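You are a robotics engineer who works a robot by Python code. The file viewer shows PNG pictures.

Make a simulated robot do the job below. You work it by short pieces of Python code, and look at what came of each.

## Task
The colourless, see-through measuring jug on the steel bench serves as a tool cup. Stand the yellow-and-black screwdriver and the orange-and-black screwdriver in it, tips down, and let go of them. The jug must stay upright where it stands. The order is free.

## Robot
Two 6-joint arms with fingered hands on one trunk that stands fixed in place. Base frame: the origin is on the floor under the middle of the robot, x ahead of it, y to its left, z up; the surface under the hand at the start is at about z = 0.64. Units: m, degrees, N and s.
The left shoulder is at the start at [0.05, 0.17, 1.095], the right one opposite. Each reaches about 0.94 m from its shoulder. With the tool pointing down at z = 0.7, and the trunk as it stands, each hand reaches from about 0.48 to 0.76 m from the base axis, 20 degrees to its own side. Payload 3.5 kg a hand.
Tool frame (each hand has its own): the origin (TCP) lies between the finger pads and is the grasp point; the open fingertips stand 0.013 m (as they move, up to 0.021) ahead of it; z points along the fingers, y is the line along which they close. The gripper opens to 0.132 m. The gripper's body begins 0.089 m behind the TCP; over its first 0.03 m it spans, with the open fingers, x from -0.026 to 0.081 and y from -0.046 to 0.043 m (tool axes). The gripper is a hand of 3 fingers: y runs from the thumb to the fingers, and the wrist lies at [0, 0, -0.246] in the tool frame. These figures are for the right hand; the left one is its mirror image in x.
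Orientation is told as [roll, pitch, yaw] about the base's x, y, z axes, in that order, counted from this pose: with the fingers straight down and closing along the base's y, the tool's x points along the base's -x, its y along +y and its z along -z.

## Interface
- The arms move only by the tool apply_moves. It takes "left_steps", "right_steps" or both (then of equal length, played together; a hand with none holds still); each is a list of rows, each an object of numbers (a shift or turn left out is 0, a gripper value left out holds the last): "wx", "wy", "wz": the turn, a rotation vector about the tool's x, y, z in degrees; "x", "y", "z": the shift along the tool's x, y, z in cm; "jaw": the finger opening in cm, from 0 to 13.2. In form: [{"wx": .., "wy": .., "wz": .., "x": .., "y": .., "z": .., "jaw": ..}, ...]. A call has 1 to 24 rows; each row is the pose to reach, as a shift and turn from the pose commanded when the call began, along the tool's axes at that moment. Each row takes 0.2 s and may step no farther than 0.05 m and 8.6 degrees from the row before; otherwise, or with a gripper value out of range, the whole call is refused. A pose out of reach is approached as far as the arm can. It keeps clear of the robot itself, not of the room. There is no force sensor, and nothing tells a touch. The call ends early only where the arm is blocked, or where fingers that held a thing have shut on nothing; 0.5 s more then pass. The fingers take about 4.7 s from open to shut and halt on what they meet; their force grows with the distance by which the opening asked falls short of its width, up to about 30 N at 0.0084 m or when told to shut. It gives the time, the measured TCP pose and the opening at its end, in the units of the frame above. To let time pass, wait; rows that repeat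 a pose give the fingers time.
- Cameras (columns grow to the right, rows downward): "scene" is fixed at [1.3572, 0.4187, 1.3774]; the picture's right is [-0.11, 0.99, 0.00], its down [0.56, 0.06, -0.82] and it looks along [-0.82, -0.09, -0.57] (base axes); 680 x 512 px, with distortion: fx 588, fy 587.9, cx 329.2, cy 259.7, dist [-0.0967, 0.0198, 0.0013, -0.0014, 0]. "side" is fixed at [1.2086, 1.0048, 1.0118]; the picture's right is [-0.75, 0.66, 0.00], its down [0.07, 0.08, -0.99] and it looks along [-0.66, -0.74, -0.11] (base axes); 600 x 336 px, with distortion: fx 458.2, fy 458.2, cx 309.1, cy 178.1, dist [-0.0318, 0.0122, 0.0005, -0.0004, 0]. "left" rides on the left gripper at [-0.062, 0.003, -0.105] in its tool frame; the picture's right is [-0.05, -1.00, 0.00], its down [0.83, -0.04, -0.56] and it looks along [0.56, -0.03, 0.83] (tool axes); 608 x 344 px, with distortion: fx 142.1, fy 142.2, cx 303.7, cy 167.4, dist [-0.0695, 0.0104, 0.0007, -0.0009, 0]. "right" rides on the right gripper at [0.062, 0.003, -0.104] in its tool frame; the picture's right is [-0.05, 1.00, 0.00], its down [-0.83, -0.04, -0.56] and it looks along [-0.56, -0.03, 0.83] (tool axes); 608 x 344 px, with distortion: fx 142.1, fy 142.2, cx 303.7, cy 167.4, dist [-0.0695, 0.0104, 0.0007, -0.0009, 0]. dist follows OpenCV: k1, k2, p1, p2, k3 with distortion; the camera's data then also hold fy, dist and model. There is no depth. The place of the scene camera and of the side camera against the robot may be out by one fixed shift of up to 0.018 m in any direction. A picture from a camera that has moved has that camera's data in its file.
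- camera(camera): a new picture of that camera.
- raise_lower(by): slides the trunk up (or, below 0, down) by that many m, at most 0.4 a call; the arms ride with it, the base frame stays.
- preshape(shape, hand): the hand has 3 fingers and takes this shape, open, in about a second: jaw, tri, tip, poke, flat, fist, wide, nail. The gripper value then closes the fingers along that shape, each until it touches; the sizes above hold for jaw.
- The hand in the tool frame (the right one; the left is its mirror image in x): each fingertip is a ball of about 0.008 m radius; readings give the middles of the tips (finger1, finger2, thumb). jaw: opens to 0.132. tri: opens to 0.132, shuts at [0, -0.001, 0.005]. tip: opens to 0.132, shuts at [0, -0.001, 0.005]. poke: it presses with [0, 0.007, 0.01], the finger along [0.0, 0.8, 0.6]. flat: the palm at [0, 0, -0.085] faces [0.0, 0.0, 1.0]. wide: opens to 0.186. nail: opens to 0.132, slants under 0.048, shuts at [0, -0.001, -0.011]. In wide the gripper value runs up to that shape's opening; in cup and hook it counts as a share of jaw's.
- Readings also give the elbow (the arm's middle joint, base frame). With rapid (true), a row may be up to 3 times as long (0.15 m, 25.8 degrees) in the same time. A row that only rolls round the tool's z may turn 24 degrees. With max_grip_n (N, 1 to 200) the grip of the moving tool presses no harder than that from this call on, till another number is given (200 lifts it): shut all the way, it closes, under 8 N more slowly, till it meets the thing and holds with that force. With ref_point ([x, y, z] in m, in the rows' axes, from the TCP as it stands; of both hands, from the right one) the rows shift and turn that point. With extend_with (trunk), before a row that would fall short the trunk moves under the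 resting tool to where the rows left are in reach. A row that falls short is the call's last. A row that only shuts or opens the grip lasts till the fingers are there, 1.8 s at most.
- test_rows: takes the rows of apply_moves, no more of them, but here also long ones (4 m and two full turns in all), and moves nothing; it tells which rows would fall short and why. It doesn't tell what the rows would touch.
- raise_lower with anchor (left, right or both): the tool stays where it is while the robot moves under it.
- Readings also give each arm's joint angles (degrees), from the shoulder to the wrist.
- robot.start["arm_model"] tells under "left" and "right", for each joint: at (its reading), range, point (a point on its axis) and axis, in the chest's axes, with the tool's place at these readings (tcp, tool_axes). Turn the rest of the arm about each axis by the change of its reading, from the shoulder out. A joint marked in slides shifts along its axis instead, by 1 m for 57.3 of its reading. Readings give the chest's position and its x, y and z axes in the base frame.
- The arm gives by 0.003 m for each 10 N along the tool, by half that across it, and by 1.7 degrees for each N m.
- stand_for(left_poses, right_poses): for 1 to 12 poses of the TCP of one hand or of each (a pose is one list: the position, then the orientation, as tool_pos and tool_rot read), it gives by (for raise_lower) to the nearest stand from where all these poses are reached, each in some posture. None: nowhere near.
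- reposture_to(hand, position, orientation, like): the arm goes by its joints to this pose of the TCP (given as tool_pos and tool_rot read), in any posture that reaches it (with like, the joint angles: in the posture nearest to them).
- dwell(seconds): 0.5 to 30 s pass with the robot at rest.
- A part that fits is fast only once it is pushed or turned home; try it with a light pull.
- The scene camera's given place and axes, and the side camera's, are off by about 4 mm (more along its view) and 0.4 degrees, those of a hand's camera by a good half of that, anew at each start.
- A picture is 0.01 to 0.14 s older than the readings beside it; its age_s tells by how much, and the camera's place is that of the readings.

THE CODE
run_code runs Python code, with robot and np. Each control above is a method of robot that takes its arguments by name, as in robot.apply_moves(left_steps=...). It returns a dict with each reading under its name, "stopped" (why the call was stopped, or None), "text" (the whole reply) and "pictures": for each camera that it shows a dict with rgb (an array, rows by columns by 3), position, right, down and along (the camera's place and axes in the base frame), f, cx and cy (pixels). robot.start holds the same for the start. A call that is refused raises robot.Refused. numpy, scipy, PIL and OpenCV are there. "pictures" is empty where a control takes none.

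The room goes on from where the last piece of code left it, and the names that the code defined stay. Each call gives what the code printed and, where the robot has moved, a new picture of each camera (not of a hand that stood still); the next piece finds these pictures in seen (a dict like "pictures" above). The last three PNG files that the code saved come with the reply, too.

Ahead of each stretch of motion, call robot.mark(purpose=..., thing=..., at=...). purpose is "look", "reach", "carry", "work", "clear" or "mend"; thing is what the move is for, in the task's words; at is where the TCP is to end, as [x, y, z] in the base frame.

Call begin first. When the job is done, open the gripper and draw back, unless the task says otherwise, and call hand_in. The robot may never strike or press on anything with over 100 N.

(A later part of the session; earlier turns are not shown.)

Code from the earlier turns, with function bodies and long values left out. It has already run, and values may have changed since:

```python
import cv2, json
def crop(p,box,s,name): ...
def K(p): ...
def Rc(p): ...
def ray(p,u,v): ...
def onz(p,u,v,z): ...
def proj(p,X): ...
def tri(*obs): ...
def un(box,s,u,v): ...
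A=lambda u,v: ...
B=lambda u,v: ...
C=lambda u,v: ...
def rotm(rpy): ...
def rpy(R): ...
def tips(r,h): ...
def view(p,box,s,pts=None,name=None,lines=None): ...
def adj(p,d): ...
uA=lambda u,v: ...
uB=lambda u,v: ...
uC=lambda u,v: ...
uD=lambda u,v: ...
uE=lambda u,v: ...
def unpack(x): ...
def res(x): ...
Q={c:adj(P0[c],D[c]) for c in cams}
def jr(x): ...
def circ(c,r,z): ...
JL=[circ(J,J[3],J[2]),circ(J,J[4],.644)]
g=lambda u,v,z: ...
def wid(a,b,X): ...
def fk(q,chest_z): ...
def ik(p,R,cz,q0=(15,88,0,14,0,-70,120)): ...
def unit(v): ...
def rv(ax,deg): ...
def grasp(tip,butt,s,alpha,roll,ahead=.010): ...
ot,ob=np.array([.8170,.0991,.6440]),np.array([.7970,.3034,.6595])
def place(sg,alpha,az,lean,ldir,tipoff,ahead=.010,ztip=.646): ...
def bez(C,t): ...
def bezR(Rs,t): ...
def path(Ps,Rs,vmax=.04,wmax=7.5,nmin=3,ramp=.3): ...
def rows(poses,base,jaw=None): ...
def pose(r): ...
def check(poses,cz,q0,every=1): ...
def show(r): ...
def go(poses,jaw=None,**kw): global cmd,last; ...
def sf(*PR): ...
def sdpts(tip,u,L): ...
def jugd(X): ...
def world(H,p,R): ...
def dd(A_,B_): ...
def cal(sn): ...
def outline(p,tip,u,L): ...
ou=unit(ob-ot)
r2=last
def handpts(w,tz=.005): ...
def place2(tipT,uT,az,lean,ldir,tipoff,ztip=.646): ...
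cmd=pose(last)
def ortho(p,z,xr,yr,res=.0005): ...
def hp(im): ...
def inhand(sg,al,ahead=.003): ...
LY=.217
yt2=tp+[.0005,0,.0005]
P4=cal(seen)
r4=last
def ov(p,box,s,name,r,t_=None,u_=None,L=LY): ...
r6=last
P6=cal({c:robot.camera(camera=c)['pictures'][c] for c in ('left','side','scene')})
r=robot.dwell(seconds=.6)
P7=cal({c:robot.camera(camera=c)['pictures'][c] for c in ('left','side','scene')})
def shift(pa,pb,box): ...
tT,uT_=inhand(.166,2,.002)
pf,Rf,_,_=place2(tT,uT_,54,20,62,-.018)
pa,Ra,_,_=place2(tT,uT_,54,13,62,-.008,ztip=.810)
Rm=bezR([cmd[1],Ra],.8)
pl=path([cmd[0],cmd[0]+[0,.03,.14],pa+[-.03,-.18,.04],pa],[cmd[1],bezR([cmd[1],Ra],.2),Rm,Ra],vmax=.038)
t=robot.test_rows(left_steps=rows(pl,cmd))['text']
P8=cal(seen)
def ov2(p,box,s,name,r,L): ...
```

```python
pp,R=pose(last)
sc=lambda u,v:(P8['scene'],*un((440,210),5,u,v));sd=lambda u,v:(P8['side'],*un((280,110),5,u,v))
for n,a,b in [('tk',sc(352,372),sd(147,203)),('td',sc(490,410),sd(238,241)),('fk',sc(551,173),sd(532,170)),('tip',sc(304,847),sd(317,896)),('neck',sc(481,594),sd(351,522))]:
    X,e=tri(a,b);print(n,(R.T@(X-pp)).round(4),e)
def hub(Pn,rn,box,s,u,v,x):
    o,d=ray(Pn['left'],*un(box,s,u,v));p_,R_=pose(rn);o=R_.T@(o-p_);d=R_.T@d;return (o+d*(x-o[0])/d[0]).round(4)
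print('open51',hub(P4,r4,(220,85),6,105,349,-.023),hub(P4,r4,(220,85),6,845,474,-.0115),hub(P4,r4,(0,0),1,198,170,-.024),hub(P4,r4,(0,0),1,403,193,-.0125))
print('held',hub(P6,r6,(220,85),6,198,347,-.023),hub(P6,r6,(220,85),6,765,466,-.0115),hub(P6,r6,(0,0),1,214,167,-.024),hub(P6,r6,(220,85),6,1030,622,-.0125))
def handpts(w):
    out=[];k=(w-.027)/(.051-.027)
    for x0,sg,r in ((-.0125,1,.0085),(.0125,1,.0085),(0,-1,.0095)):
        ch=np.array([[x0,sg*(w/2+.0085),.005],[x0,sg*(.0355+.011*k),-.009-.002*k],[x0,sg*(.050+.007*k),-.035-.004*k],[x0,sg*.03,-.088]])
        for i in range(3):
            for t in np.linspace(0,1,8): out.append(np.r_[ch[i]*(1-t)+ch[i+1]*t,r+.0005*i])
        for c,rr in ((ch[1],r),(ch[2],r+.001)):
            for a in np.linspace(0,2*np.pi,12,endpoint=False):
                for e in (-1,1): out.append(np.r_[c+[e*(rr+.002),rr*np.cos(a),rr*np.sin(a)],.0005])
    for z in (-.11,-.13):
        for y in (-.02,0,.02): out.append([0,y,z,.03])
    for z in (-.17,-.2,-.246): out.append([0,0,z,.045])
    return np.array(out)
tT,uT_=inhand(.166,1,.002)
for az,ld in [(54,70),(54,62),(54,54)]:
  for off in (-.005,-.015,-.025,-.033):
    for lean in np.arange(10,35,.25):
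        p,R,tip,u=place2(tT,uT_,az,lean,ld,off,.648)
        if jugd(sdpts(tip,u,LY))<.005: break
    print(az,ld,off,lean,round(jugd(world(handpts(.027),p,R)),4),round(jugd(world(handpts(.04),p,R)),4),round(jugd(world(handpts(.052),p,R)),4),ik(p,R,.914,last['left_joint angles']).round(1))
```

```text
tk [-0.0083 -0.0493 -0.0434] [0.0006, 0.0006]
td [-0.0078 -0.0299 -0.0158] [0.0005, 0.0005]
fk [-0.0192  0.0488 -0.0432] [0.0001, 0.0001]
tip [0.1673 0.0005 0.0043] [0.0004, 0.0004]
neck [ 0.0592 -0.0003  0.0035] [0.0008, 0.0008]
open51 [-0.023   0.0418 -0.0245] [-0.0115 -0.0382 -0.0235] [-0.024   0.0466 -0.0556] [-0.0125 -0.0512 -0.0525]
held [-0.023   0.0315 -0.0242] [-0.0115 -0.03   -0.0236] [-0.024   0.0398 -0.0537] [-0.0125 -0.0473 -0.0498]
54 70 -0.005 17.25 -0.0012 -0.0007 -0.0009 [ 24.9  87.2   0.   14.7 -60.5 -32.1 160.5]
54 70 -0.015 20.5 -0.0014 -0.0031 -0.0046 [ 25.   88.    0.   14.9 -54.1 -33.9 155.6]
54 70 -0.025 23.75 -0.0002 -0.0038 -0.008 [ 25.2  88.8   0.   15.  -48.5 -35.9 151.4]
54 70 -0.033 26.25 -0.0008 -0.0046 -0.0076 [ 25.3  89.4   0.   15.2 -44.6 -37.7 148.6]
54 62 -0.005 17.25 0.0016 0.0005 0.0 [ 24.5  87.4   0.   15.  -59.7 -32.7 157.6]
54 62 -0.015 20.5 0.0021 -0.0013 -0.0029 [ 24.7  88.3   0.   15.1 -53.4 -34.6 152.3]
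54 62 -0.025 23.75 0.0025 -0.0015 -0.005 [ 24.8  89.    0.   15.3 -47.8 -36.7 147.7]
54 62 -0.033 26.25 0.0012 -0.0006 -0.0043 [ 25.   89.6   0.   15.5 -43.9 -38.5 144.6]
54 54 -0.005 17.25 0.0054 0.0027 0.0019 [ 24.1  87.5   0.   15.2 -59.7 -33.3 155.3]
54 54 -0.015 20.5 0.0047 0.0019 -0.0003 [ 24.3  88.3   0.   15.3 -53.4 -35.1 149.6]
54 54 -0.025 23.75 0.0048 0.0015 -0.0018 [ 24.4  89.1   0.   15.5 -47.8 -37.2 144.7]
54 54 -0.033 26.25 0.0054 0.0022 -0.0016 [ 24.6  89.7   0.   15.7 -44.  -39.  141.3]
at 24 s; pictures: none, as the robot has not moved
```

```python
def handpts(w):
    out=[];k=(w-.027)/(.051-.027)
    for x0,sg,r in ((-.0125,1,.008),(.0125,1,.008),(0,-1,.009)):
        ch=np.array([[x0,sg*(w/2+.0085),.005],[x0,sg*((.033 if sg>0 else .031)+.010*k),-.014-.001*k],[x0,sg*(.049+.006*k),-.042-.002*k],[x0,sg*.03,-.088]])
        for i in range(3):
            for t in np.linspace(0,1,8): out.append(np.r_[ch[i]*(1-t)+ch[i+1]*t,r+.0005*i])
        for c,rr in ((ch[1],r),(ch[2],r+.001)):
            for a in np.linspace(0,2*np.pi,12,endpoint=False):
                for e in (-1,1): out.append(np.r_[c+[e*(rr+.0005),rr*np.cos(a),rr*np.sin(a)],.0002])
    for z in (-.11,-.13):
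        for y in (-.02,0,.02): out.append([0,y,z,.03])
    for z in (-.17,-.2,-.246): out.append([0,0,z,.045])
    return np.array(out)
tT,uT_=inhand(.1668,.7,.0025)
for az,ld,zt in [(56,60,.648),(56,60,.652),(56,54,.648),(56,54,.652),(54,46,.648)]:
  for off in (-.005,-.015,-.025):
    for lean in np.arange(10,35,.25):
        p,R,tip,u=place2(tT,uT_,az,lean,ld,off,zt)
        if jugd(sdpts(tip,u,LY))<.005: break
    print(az,ld,zt,off,lean,round(jugd(world(handpts(.027),p,R)),4),round(jugd(world(handpts(.04),p,R)),4),round(jugd(world(handpts(.05),p,R)),4),ik(p,R,.914,last['left_joint angles']).round(1))
```

```text
56 60 0.648 -0.005 17.25 0.0056 0.0035 0.0024 [ 23.8  87.4   0.   15.2 -61.9 -35.1 159. ]
56 60 0.648 -0.015 20.5 0.0046 0.0019 0.0 [ 24.   88.3   0.   15.4 -55.7 -36.8 153.7]
56 60 0.648 -0.025 23.75 0.0045 0.001 -0.0018 [ 24.1  89.1   0.   15.6 -50.2 -38.7 149.1]
56 60 0.652 -0.005 17.75 0.0079 0.0065 0.0057 [ 23.9  87.9   0.   15.3 -60.4 -35.4 157.6]
56 60 0.652 -0.015 21.25 0.0057 0.0037 0.0026 [ 24.1  88.8   0.   15.5 -54.  -37.3 152.1]
56 60 0.652 -0.025 24.5 0.0045 0.0017 -0.0003 [ 24.3  89.6   0.   15.7 -48.6 -39.3 147.6]
56 54 0.648 -0.005 17.25 0.0072 0.0053 0.0041 [ 23.5  87.4   0.   15.4 -62.  -35.4 157.4]
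56 54 0.648 -0.015 20.5 0.0064 0.004 0.0021 [ 23.6  88.3   0.   15.5 -55.9 -37.1 151.9]
56 54 0.648 -0.025 23.75 0.0062 0.0032 0.0007 [ 23.8  89.1   0.   15.7 -50.4 -39.  147. ]
56 54 0.652 -0.005 17.75 0.0094 0.008 0.0072 [ 23.6  87.9   0.   15.5 -60.6 -35.8 156. ]
56 54 0.652 -0.015 21.25 0.0074 0.0056 0.0044 [ 23.8  88.8   0.   15.7 -54.2 -37.6 150.2]
56 54 0.652 -0.025 24.5 0.0063 0.0038 0.002 [ 24.   89.6   0.   15.9 -48.8 -39.6 145.4]
54 46 0.648 -0.005 17.25 0.009 0.0073 0.0061 [ 23.6  87.4   0.   15.3 -61.  -33.5 154.2]
54 46 0.648 -0.015 20.5 0.0083 0.0062 0.0045 [ 23.7  88.2   0.   15.4 -54.7 -35.3 148.1]
54 46 0.648 -0.025 23.75 0.0071 0.0055 0.0032 [ 23.9  89.    0.   15.6 -49.  -37.3 142.7]
at 24 s; pictures: none, as the robot has not moved
```

```python
cmd=(cmd[0]+[-.001,.001,.0003],cmd[1])
pf,Rf,tipf,uf=place2(tT,uT_,56,18.5,57,-.009,.6485)
pl=path([cmd[0],(cmd[0]+pf)/2+[-.002,-.003,0],pf],[cmd[1],bezR([cmd[1],Rf],.5),Rf],vmax=.025,ramp=.4)
print([(round(float(jugd(sdpts(p+R@tT,R@uT_,LY))),3),round(float(jugd(world(handpts(.027),p,R))),3)) for p,R in pl])
t=robot.test_rows(left_steps=rows(pl,cmd))['text'];print(len(pl),t)
robot.mark(purpose='carry',thing='yellow-and-black screwdriver',at=[float(a) for a in pf])
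if t.startswith('every row'): go(pl)
P9=cal({c:robot.camera(camera=c)['pictures'][c] for c in ('left','side','scene')});r9=last
ov2(P9['left'],(170,80,440,300),4,'a.png',last,LY);ov2(P9['side'],(280,220,420,336),7,'b.png',last,LY);ov2(P9['scene'],(420,300,590,500),5,'c.png',last,LY)
```

```text
[(0.048, 0.162), (0.045, 0.152), (0.042, 0.138), (0.041, 0.119), (0.039, 0.097), (0.037, 0.074), (0.028, 0.052), (0.019, 0.034), (0.013, 0.02), (0.008, 0.011), (0.005, 0.006)]
11 every row is in reach
left fingertips at the last pose, as now bent (base frame): [[0.796, 0.659, 0.817], [0.792, 0.652, 0.795], [0.83, 0.63, 0.806]]
stopped None
t 27.5
left_tool_pos [0.8072, 0.6407, 0.808]
left_tool_rot [-1.5, -71.0, 57.4]
left_gripper_width 0.0269
left_fingertips [[-0.0126, 0.021, 0.0047], [0.0127, 0.021, 0.0048], [0.0001, -0.0233, 0.0029]]
left_joint angles [23.8, 87.8, 0.0, 15.2, -59.8, -35.6, 156.3]
chest position [0.0015, 0.0009, 0.9146]
right_tool_pos [0.6696, -0.0705, 0.8505]
err [-0.0018  0.0002  0.0005] [ 0.06 -0.27 -0.12]
at 28 s; pictures: scene, left, side, a.png, b.png, c.png
```

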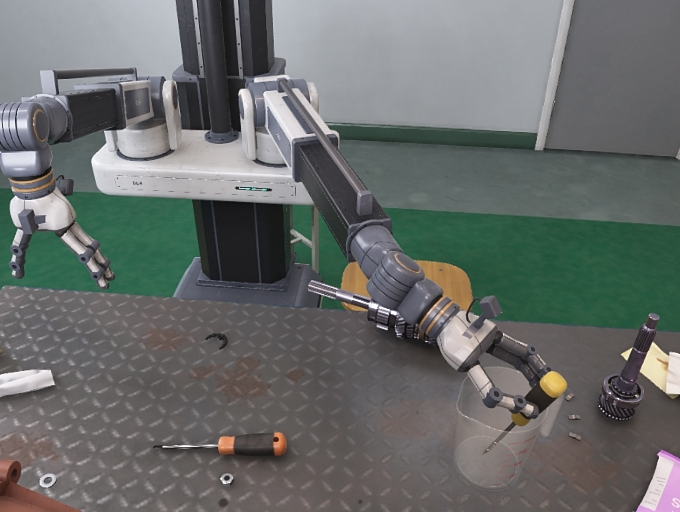

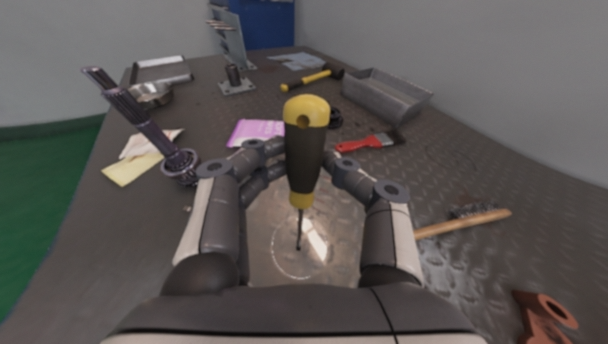

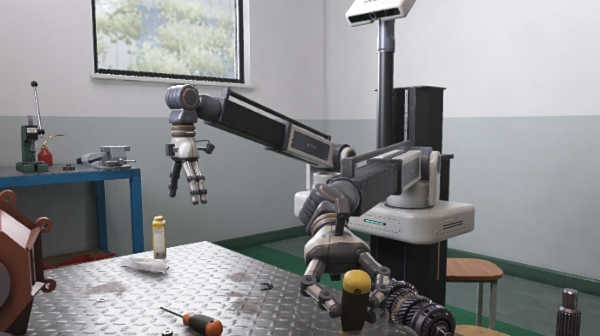

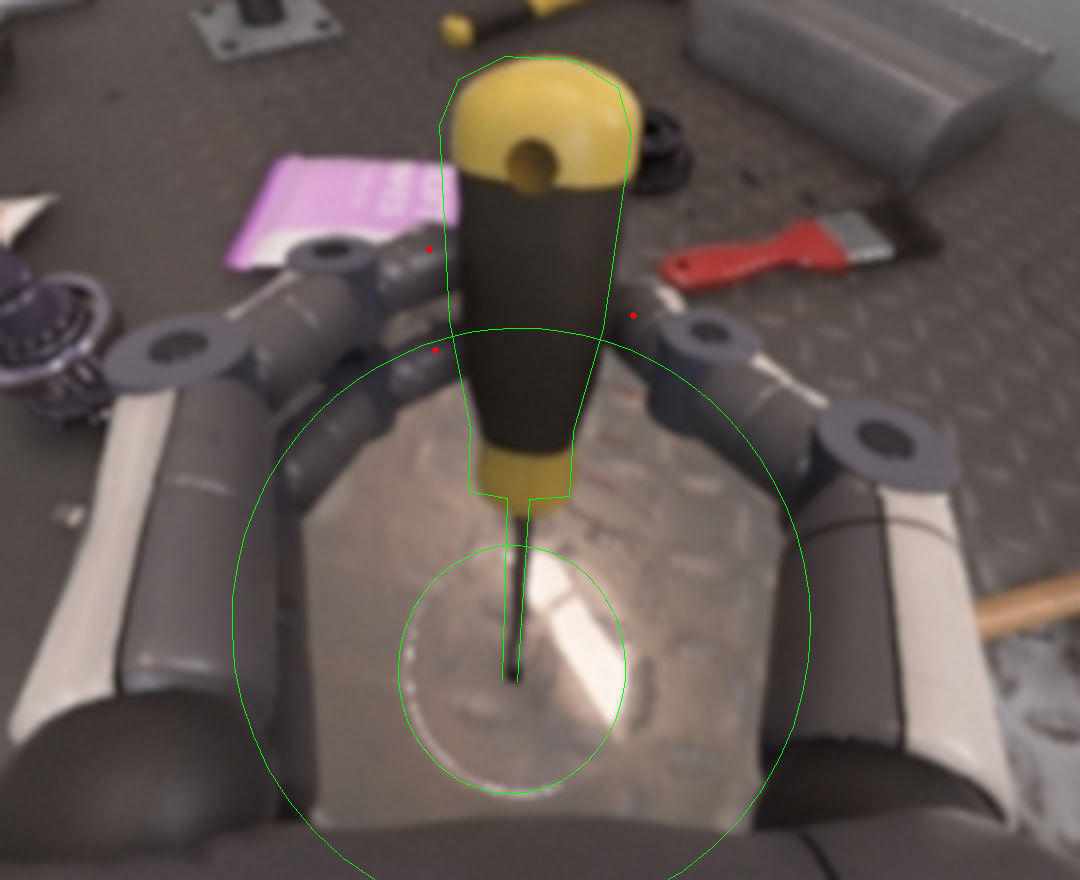

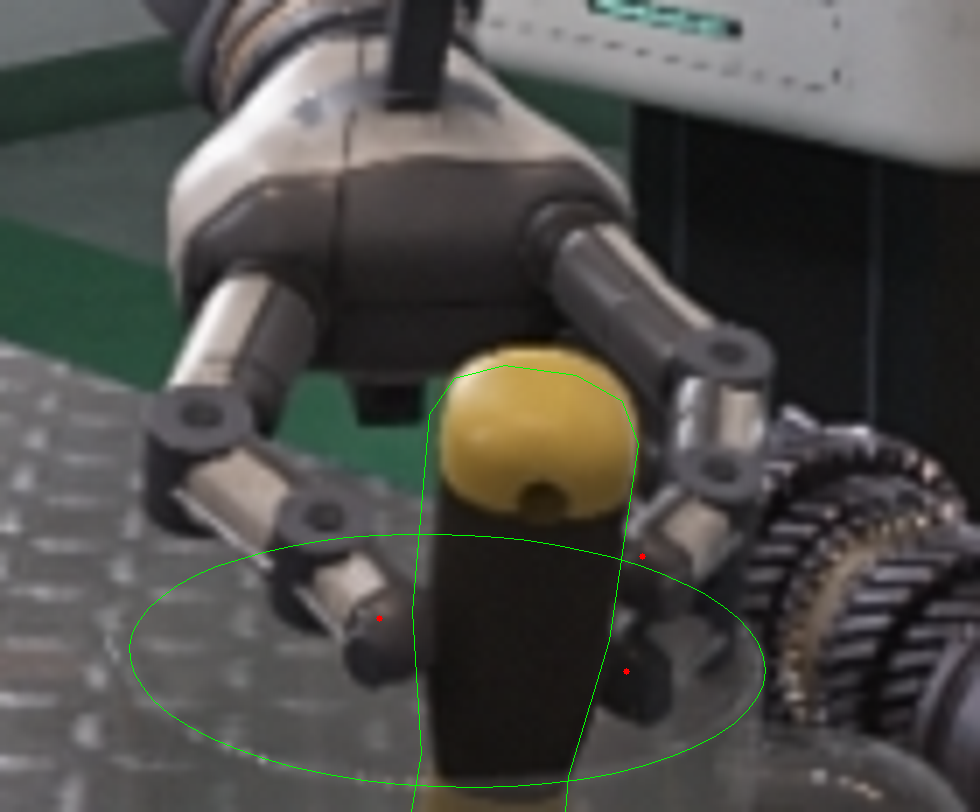

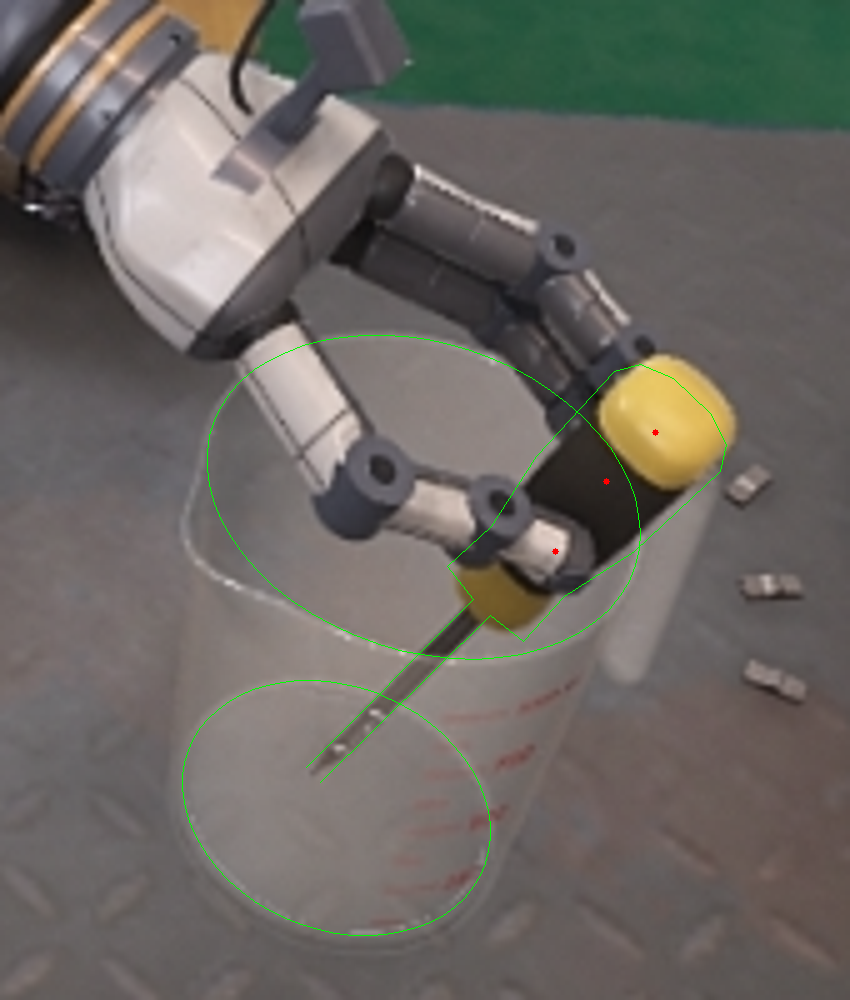

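```python
robot.mark(purpose='clear',thing='yellow-and-black screwdriver',at=[float(a) for a in cmd[0]])
go([cmd],4.5)
```

```text
stopped None
t 28.7
left_tool_pos [0.8072, 0.6405, 0.8082]
left_tool_rot [-1.5, -71.0, 57.4]
left_gripper_width 0.0437
left_fingertips [[-0.0119, 0.0317, 0.0057], [0.0117, 0.0302, 0.006], [0.0006, -0.0321, 0.0051]]
left_joint angles [23.8, 87.8, 0.0, 15.2, -59.7, -35.6, 156.3]
chest position [0.0014, 0.0009, 0.9146]
right_tool_pos [0.6697, -0.0706, 0.8505]
err [-0.0018  0.      0.0007] [ 0.06 -0.27 -0.12]
at 29 s; pictures: scene, left, side
```

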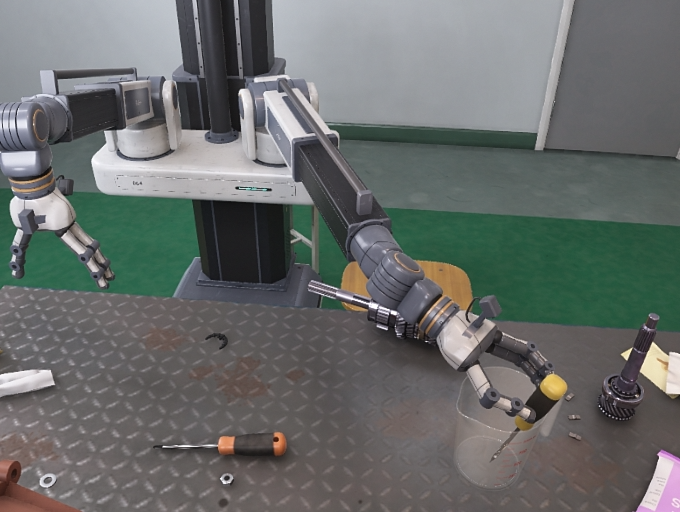

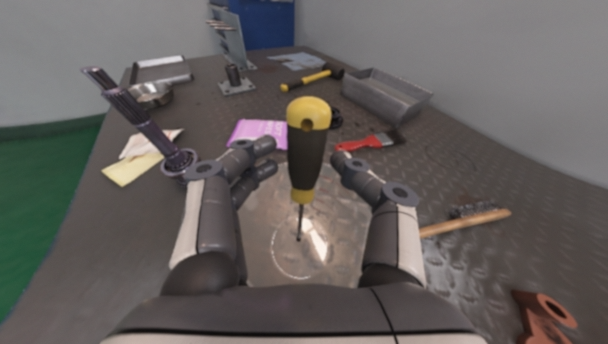

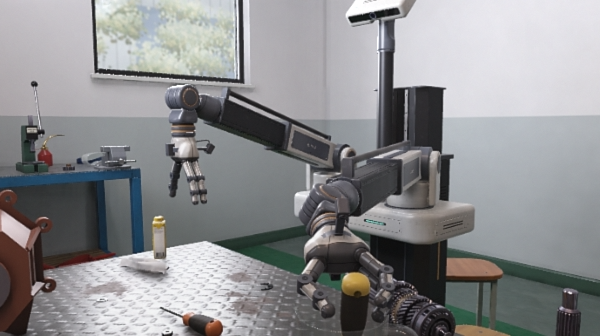

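```python
P10=cal(seen);r10=last
for rr_ in (r2,r4,r9): print(rr_['left_joint angles'],ik(*pose(rr_),.9146,rr_['left_joint angles']).round(2))
LO=.206
def ograsp(ot,ou,sg,al,ro,dy,ahead):
    c=ot+ou*sg;u=rv([0,0,1],-dy)@ou;return grasp(c-u*sg,c+u*.05,sg,al,ro,ahead)
for al,ro,dy in [(2,14,7),(2,15,7),(2,16,7),(3,14.5,7),(3,15,6),(4,15,6),(0,15,9)]:
    p,R=ograsp(ot+[.001,0,0],ou,.158,al,ro,dy,.006)
    print(al,ro,dy,ik(p,R,.9146).round(2),ik(p-R[:,2]*.05,R,.9146).round(2),'true alpha',np.degrees(np.arcsin(-ou@R[:,2])).round(1),robot.test_rows(left_steps=rows([(p-R[:,2]*.1,R),(p,R)],cmd))['text'][:150])
```

```text
[2.1, 89.2, 0.0, 14.9, 7.4, -92.6, 141.5] [  2.06  89.09   0.    15.04   7.64 -92.51 141.5 ]
[-4.1, 89.1, 0.0, 12.2, -3.1, -87.3, 148.1] [ -4.17  89.02   0.    12.38  -3.02 -87.26 148.18]
[23.8, 87.8, 0.0, 15.2, -59.8, -35.6, 156.3] [ 23.82  87.74   0.    15.24 -59.64 -35.51 156.27]
2 14 7 [  6.32  88.78   0.    15.84  -0.32 -74.62 171.55] [  6.29  92.82   0.    15.18  -0.32 -78.66 171.55] true alpha 3.7 every row is in reach
left fingertips at the last pose, as now bent (base frame): [[0.774, 0.269, 0.649], [0.773, 0.245, 0.648], [0.834, 0.254, 0.664]
2 15 7 [  6.37  88.69   0.    15.6   -0.15 -73.53 171.42] [  6.36  92.73   0.    14.89  -0.15 -77.58 171.42] true alpha 3.8 every row is in reach
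left fingertips at the last pose, as now bent (base frame): [[0.774, 0.269, 0.648], [0.773, 0.245, 0.647], [0.834, 0.254, 0.665]
2 16 7 [  6.43  88.58   0.    15.36   0.02 -72.44 171.28] [  6.43  92.63   0.    14.6    0.02 -76.49 171.28] true alpha 3.9 every row is in reach
left fingertips at the last pose, as now bent (base frame): [[0.774, 0.269, 0.648], [0.773, 0.245, 0.647], [0.834, 0.254, 0.666]
3 14.5 7 [  6.7   88.75   0.    15.76   0.89 -74.25 170.83] [  6.77  92.79   0.    15.08   0.89 -78.28 170.83] true alpha 4.8 every row is in reach
left fingertips at the last pose, as now bent (base frame): [[0.774, 0.269, 0.648], [0.773, 0.245, 0.648], [0.834, 0.254, 0.665]
3 15 6 [  6.64  88.7    0.    15.64   0.68 -73.69 171.89] [  6.68  92.74   0.    14.93   0.68 -77.73 171.89] true alpha 4.6 every row is in reach
left fingertips at the last pose, as now bent (base frame): [[0.774, 0.268, 0.648], [0.773, 0.244, 0.647], [0.834, 0.254, 0.665]
4 15 6 [  7.    88.71   0.    15.67   1.81 -73.85 171.23] [  7.12  92.75   0.    14.97   1.81 -77.89 171.23] true alpha 5.5 every row is in reach
left fingertips at the last pose, as now bent (base frame): [[0.774, 0.268, 0.648], [0.773, 0.244, 0.648], [0.834, 0.255, 0.665]
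0 15 9 [  5.84  88.64   0.    15.52  -1.81 -73.15 170.47] [  5.72  92.69   0.    14.78  -1.81 -77.19 170.47] true alpha 2.4 every row is in reach
left fingertips at the last pose, as now bent (base frame): [[0.774, 0.27, 0.649], [0.773, 0.246, 0.647], [0.834, 0.253, 0.665]]
at 29 s; pictures: scene, side
```

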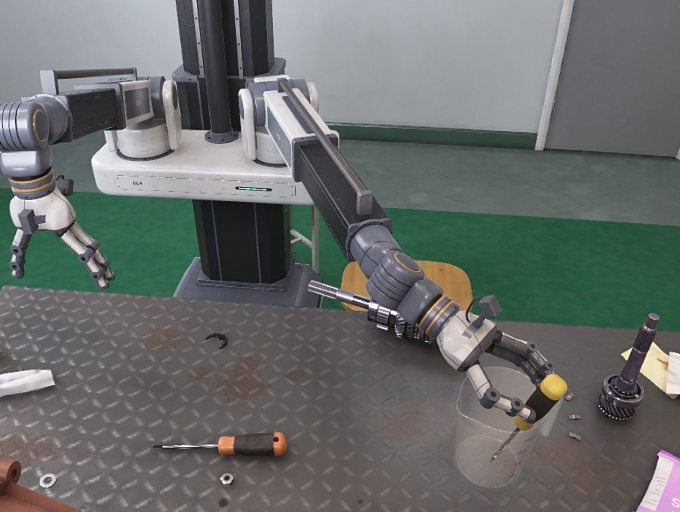

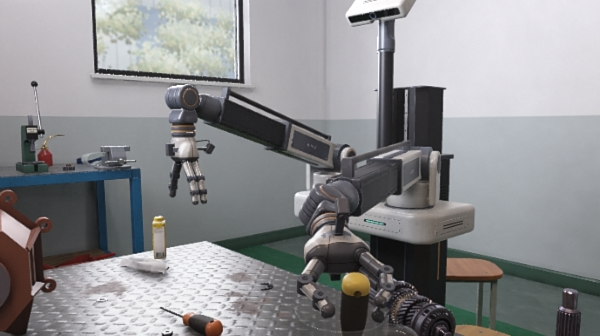

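```python
cmd=(cmd[0]+[-.001,0,.0005],cmd[1])
pg,Rg=ograsp(ot+[.001,0,0],ou,.158,1,14.3,7.8,.006)
pre=pg-Rg[:,2]*.04
p0_,R0_=cmd
o1=(P10['scene'],490,461);o2=(P10['left'],298.5,241);yT=onz(*o1,.645);print(tri(o1,o2),yT)
yC=tri((P10['scene'],553.5,387),(P10['side'],355.7,285.5))[0];yU=unit(yC-yT);YS=sdpts(yT,yU,LY);print(yC,yU)
pl=path([p0_,p0_-R0_[:,2]*.10+[0,0,.06],[.755,.40,.90],pre-Rg[:,2]*.11,pre],[R0_,R0_,rv([0,0,1],-8)@bezR([R0_,Rg],.55),Rg,Rg],vmax=.042,ramp=.25)
check(pl,.9146,last['left_joint angles'])
print([(round(float(jugd(world(handpts(.046),p,R))),3),round(float(dd(world(handpts(.046),p,R),YS)),3)) for p,R in [cmd]+pl])
print(robot.test_rows(left_steps=rows(pl,cmd))['text'])
```

```text
(array([0.7894, 0.609 , 0.6465]), [0.0008, 0.0008]) [0.78834482 0.6101629  0.645     ]
[0.8164 0.6543 0.8387] [0.13983112 0.21998578 0.96542919]
0 [0.804 0.634 0.815] [ 23.4  88.4   0.   14.9 -58.8 -36.5 155.3]
1 [0.797 0.621 0.827] [ 22.6  89.6   0.   14.3 -57.1 -38.  153.8]
2 [0.788 0.6   0.843] [ 21.4  91.6   0.   13.5 -53.6 -40.9 151.2]
3 [0.779 0.568 0.858] [ 19.4  94.2   0.   12.7 -48.1 -45.9 148.3]
4 [0.771 0.529 0.867] [ 17.   97.1   0.   12.2 -41.9 -52.7 146.4]
5 [0.766 0.489 0.871] [ 14.7  99.5   0.   12.2 -36.2 -59.8 146.4]
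6 [0.764 0.452 0.868] [ 12.7 101.1   0.   12.3 -31.1 -66.1 148. ]
7 [0.763 0.416 0.861] [ 11.1 102.1   0.   12.7 -26.2 -71.4 150.5]
8 [0.763 0.382 0.849] [  9.7 102.3   0.   13.  -21.4 -75.8 153.8]
9 [0.765 0.348 0.834] [  8.5 101.9   0.   13.4 -16.5 -79.  157.7]
10 [0.768 0.315 0.812] [  7.6 100.8   0.   13.8 -11.5 -81.1 162. ]
11 [0.773 0.286 0.784] [  6.8  98.8   0.   14.2  -6.8 -81.7 166.2]
12 [0.779 0.266 0.754] [  6.3  96.5   0.   14.5  -3.5 -80.9 169.2]
13 [0.784 0.257 0.729] [  6.   94.4   0.   14.8  -1.8 -79.5 170.7]
14 [0.789 0.254 0.711] [  6.   92.8   0.   15.   -1.2 -78.2 171.2]
15 [0.791 0.254 0.7  ] [  6.   92.    0.   15.2  -1.2 -77.3 171.3]
[(0.004, 0.006), (0.013, 0.007), (0.029, 0.015), (0.043, 0.034), (0.054, 0.064), (0.062, 0.099), (0.082, 0.135), (0.106, 0.168), (0.127, 0.2), (0.151, 0.23), (0.178, 0.261), (0.207, 0.289), (0.237, 0.316), (0.261, 0.333), (0.272, 0.337), (0.27, 0.336), (0.268, 0.335)]
every row is in reach
left fingertips at the last pose, as now bent (base frame): [[0.765, 0.267, 0.687], [0.764, 0.243, 0.686], [0.825, 0.252, 0.703]]
at 29 s; pictures: scene, side
```

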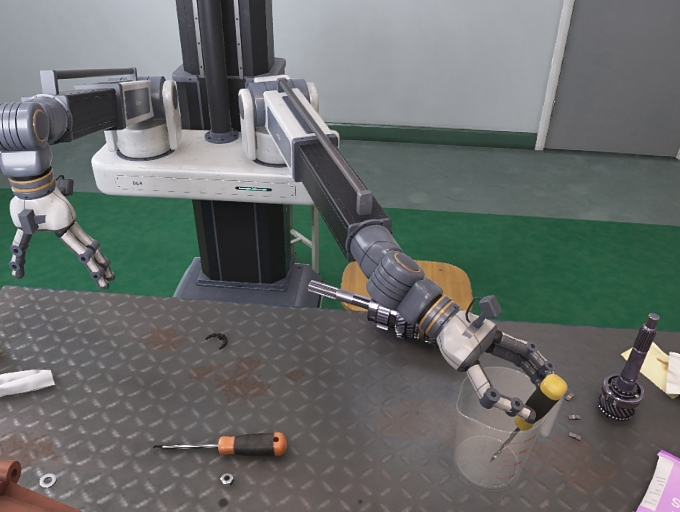

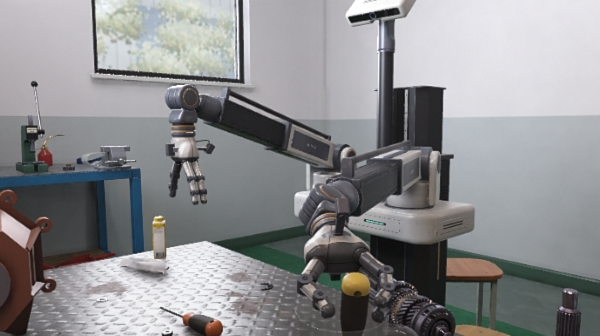

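```python
robot.mark(purpose='reach',thing='orange-and-black screwdriver',at=[float(a) for a in pg])
go(pl,[4.5]*3+[5.0]*(len(pl)-3))
P11=cal({c:robot.camera(camera=c)['pictures'][c] for c in ('left','side','scene')});r11=last
ov(P11['left'],(220,75,400,250),6,'a.png',last,ot,ou,LO);ov(P11['side'],(145,256,265,336),8,'b.png',last,ot,ou,LO);view(P11['scene'],(420,330,620,510),5,None,'c.png',JL)
```

```text
stopped None
t 32.3
left_tool_pos [0.794, 0.2534, 0.7006]
left_tool_rot [-14.3, -3.4, 87.5]
left_gripper_width 0.0477
left_fingertips [[-0.0129, 0.0322, 0.0062], [0.0129, 0.0329, 0.0048], [0.0, -0.0342, 0.0045]]
left_joint angles [6.0, 92.1, 0.0, 15.2, -1.2, -77.4, 171.3]
chest position [0.0015, 0.0006, 0.9146]
right_tool_pos [0.6696, -0.0708, 0.8505]
err [ 0.0028 -0.0004  0.0002] [ 0.05 -0.02 -0.04]
at 32 s; pictures: scene, left, side, a.png, b.png, c.png
```

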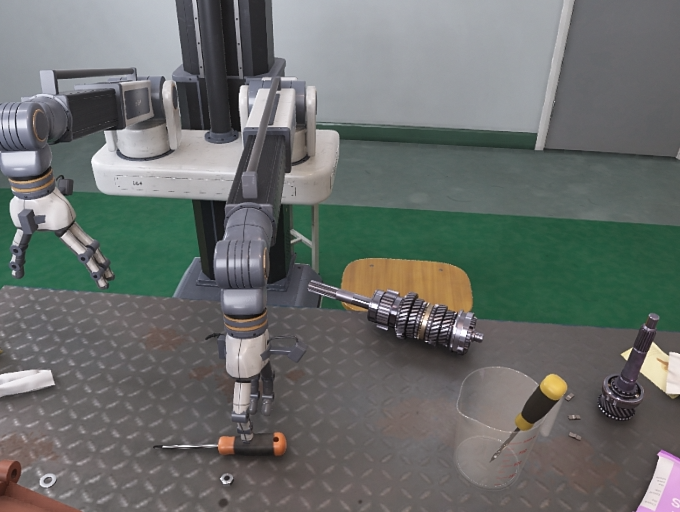

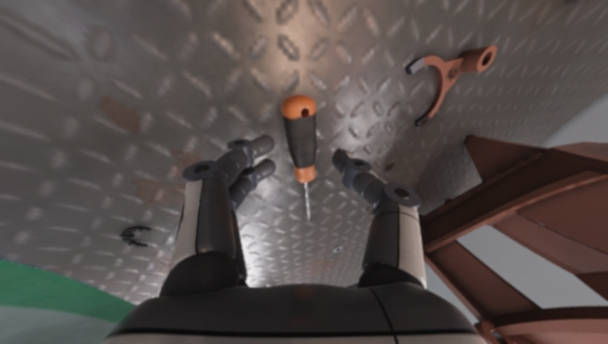

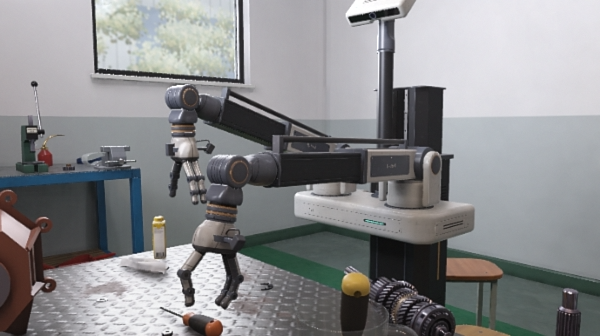

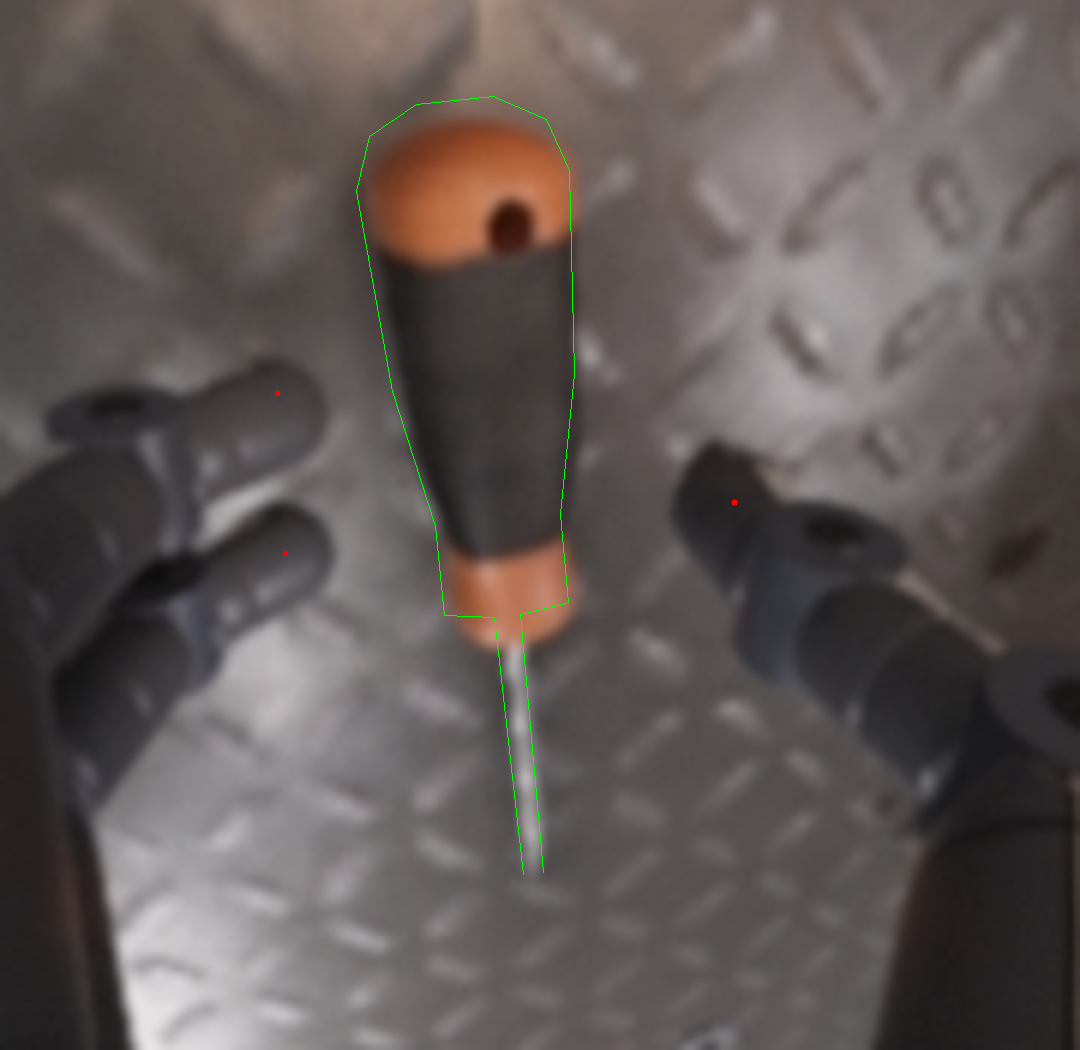

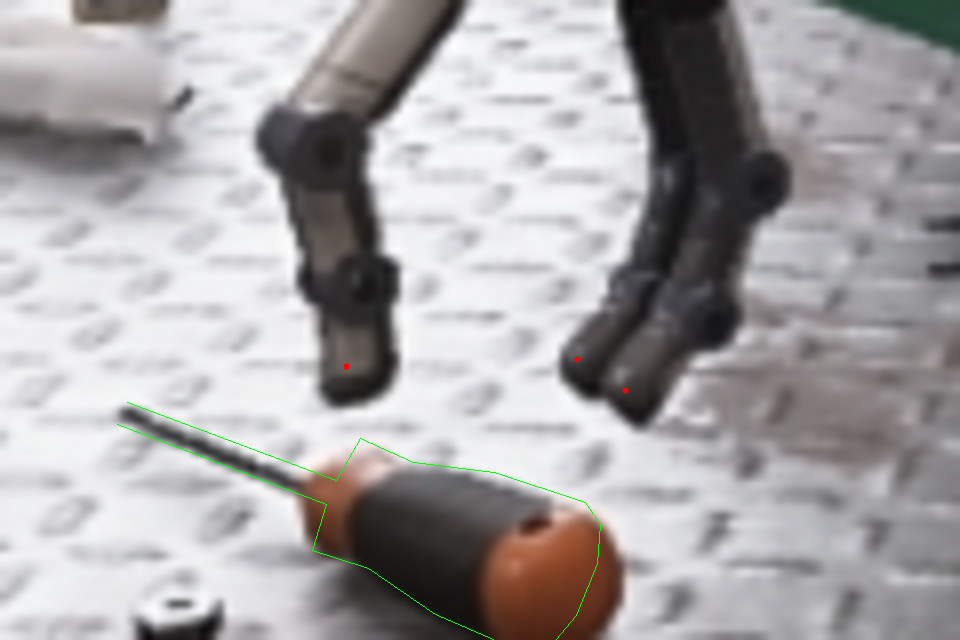

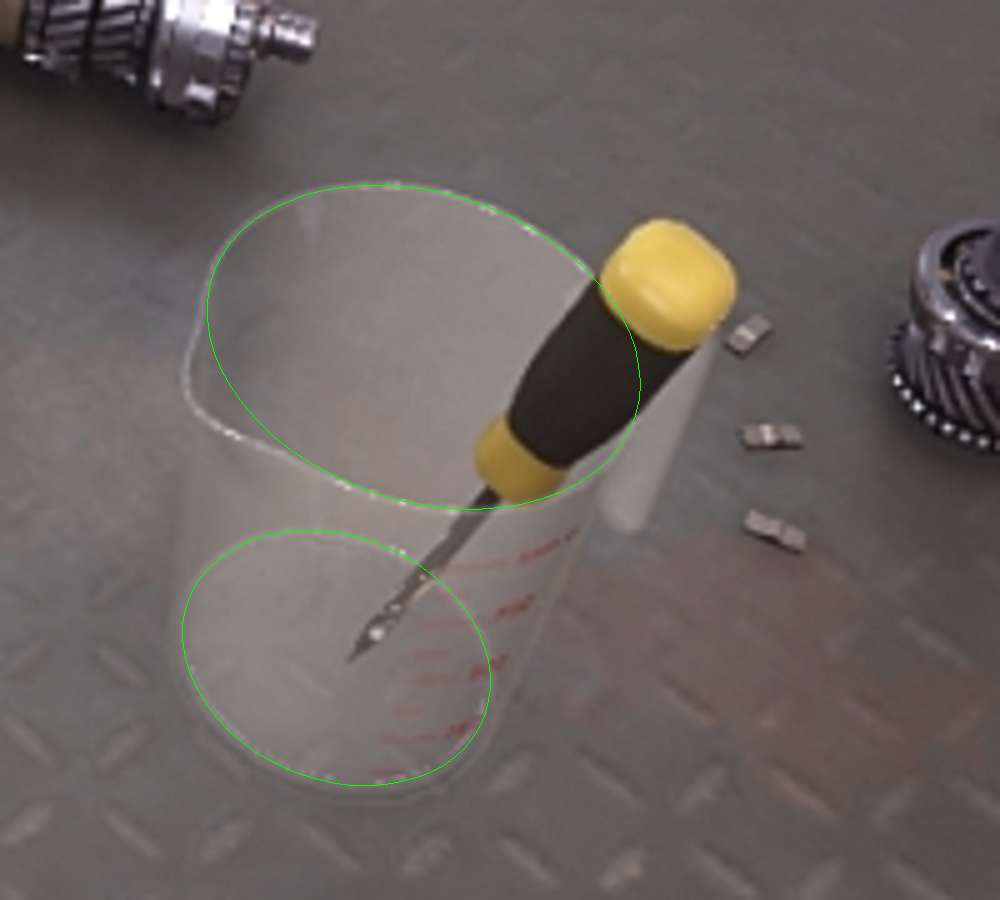

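```python
o1=(Q['scene'],*un((120,320),5,780,597));o2=(P11['left'],*un((220,75),6,511,227));print('hole',tri(o1,o2))
cmd=(cmd[0]+[.0026,-.0003,.0002],cmd[1])
ot2=ot+[.0012,-.0005,0]
pg,Rg=ograsp(ot2,ou,.157,1,14.3,7.8,.0065)
pc=pg+Rg[:,2]*.0018
robot.mark(purpose='reach',thing='orange-and-black screwdriver',at=[float(a) for a in pc])
pl=path([cmd[0],pg],[cmd[1],Rg],vmax=.016)
jw=[4.5]*len(pl)+[3.8,0]
t=robot.test_rows(left_steps=rows(pl+[(pc,Rg)],cmd))['text'];print(t)
if t.startswith('every row'): go(pl+[(pc,Rg),(pc,Rg)],jw,max_grip_n=14)
P12=cal({c:robot.camera(camera=c)['pictures'][c] for c in ('left','side','scene')});r12=last
ov(P12['left'],(220,85,400,260),6,'a.png',last,ot,ou,LO);ov(P12['side'],(145,256,265,336),8,'b.png',last,ot,ou,LO);ov(P12['scene'],(140,390,300,500),6,'c.png',last,ot,ou,LO)
```

```text
hole (array([0.8023, 0.2875, 0.6736]), [0.001, 0.001])
every row is in reach
left fingertips at the last pose, as now bent (base frame): [[0.771, 0.268, 0.646], [0.77, 0.244, 0.646], [0.835, 0.252, 0.664]]
stopped None
t 35.0
left_tool_pos [0.8004, 0.2529, 0.6614]
left_tool_rot [-14.3, -3.4, 87.5]
left_gripper_width 0.0309
left_fingertips [[-0.0116, 0.0231, 0.005], [0.0125, 0.02, 0.0054], [0.0002, -0.0247, 0.0046]]
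left_joint angles [5.9, 88.8, 0.0, 15.6, -1.3, -74.1, 171.5]
chest position [0.0015, 0.0006, 0.9146]
right_tool_pos [0.6697, -0.0708, 0.8505]
err [-0.0014 -0.0013  0.001 ] [ 0.05 -0.02 -0.04]
at 35 s; pictures: scene, left, side, a.png, b.png, c.png
```

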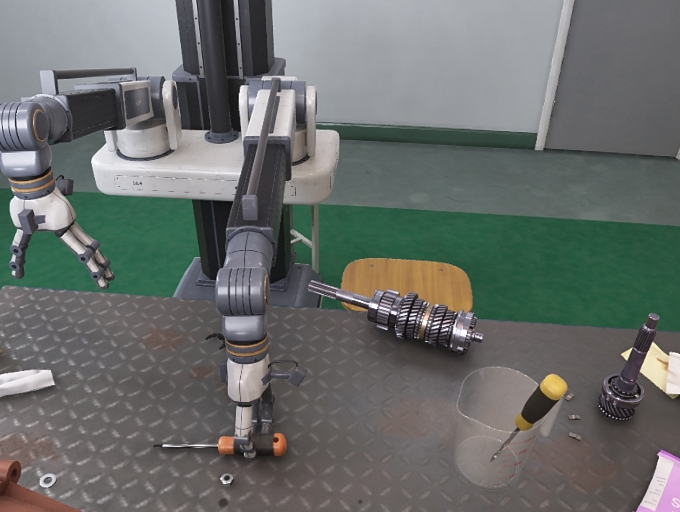

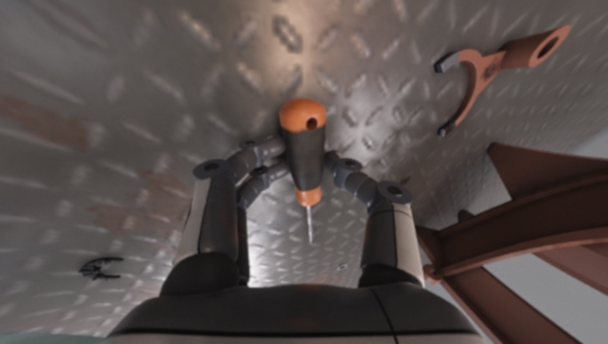

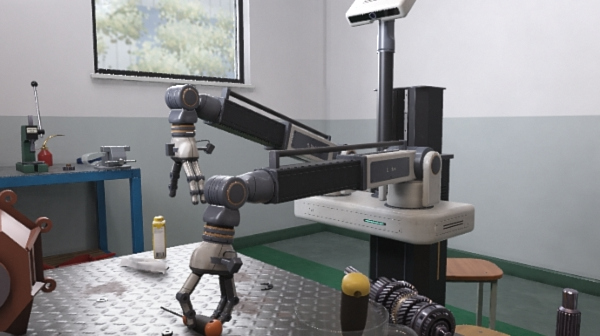

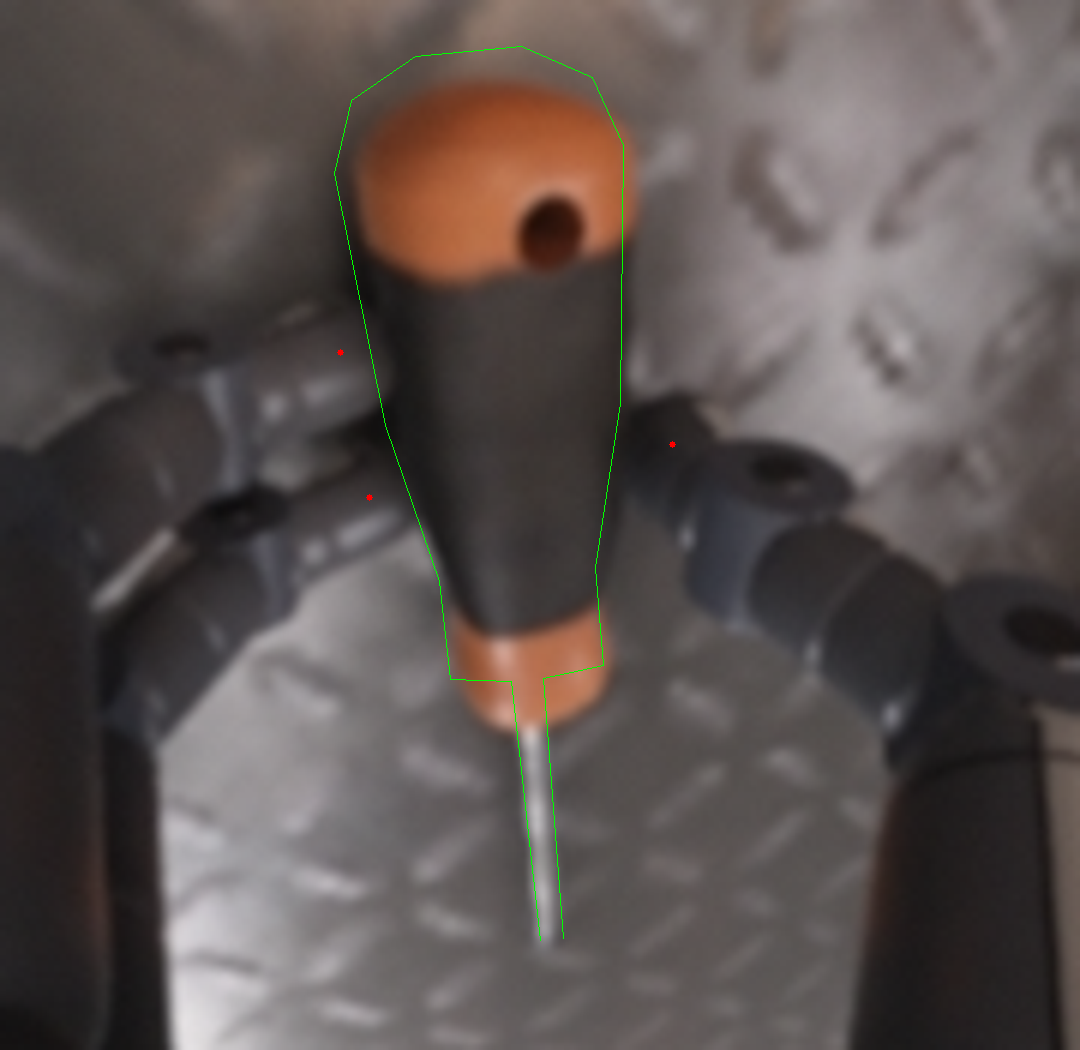

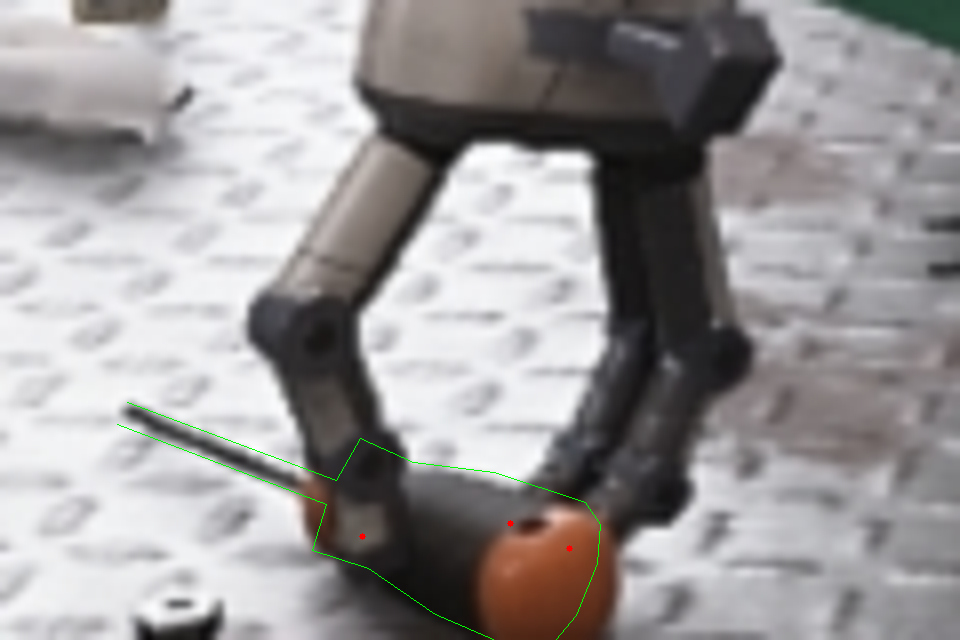

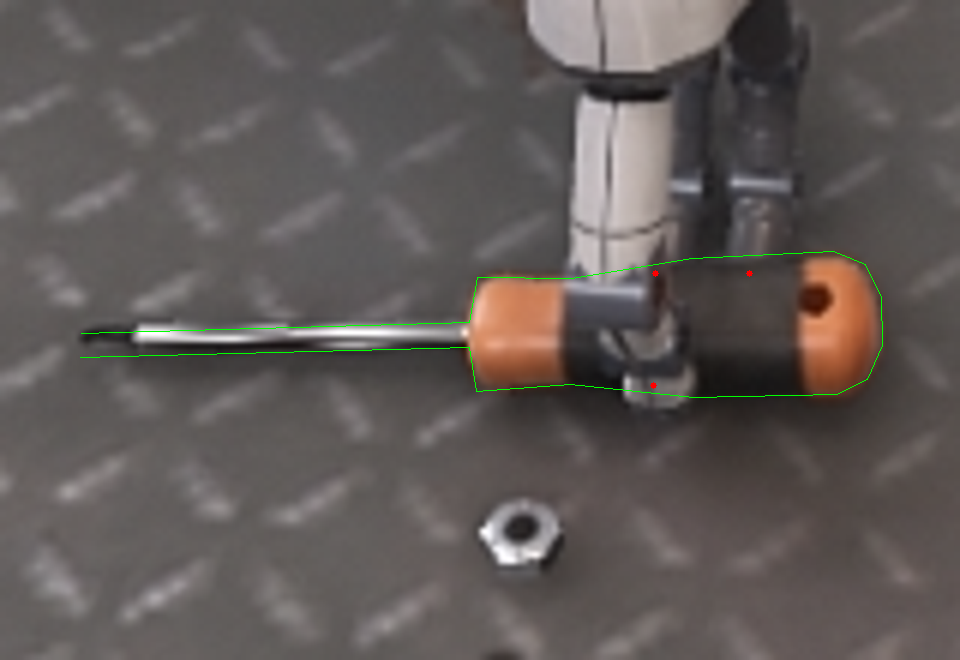

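```python
tT,uT_=inhand(.156,2)
pf,Rf,_,_=place2(tT,uT_,12,17,-30,-.005,.651)
robot.mark(purpose='carry',thing='orange-and-black screwdriver',at=[float(a) for a in pf])
p0_,R0_=cmd
go([(p0_+np.array([-.1,0,1])*h,R0_) for h in (.002,.007,.013,.02,.026)])
P13=cal({c:robot.camera(camera=c)['pictures'][c] for c in ('left','side','scene')});r13=last
o_=ot+pose(r13)[0]-pose(r12)[0]
ov(P13['left'],(220,85,400,260),6,'a.png',last,o_,ou,LO);ov(P13['side'],(145,256,265,336),8,'b.png',last,o_,ou,LO);ov(P13['scene'],(140,390,300,500),6,'c.png',last,o_,ou,LO)
```

```text
stopped None
t 36.3
left_tool_pos [0.7978, 0.255, 0.6859]
left_tool_rot [-14.3, -3.5, 87.5]
left_gripper_width 0.0297
left_fingertips [[-0.0116, 0.0231, 0.005], [0.0118, 0.0188, 0.0049], [-0.0007, -0.0235, 0.0042]]
left_joint angles [6.0, 90.9, 0.0, 15.5, -1.3, -76.3, 171.3]
chest position [0.0015, 0.0006, 0.9146]
right_tool_pos [0.6697, -0.0708, 0.8505]
err [-0.0014  0.0008 -0.0005] [ 0.15 -0.02 -0.04]
at 36 s; pictures: scene, left, side, a.png, b.png, c.png
```

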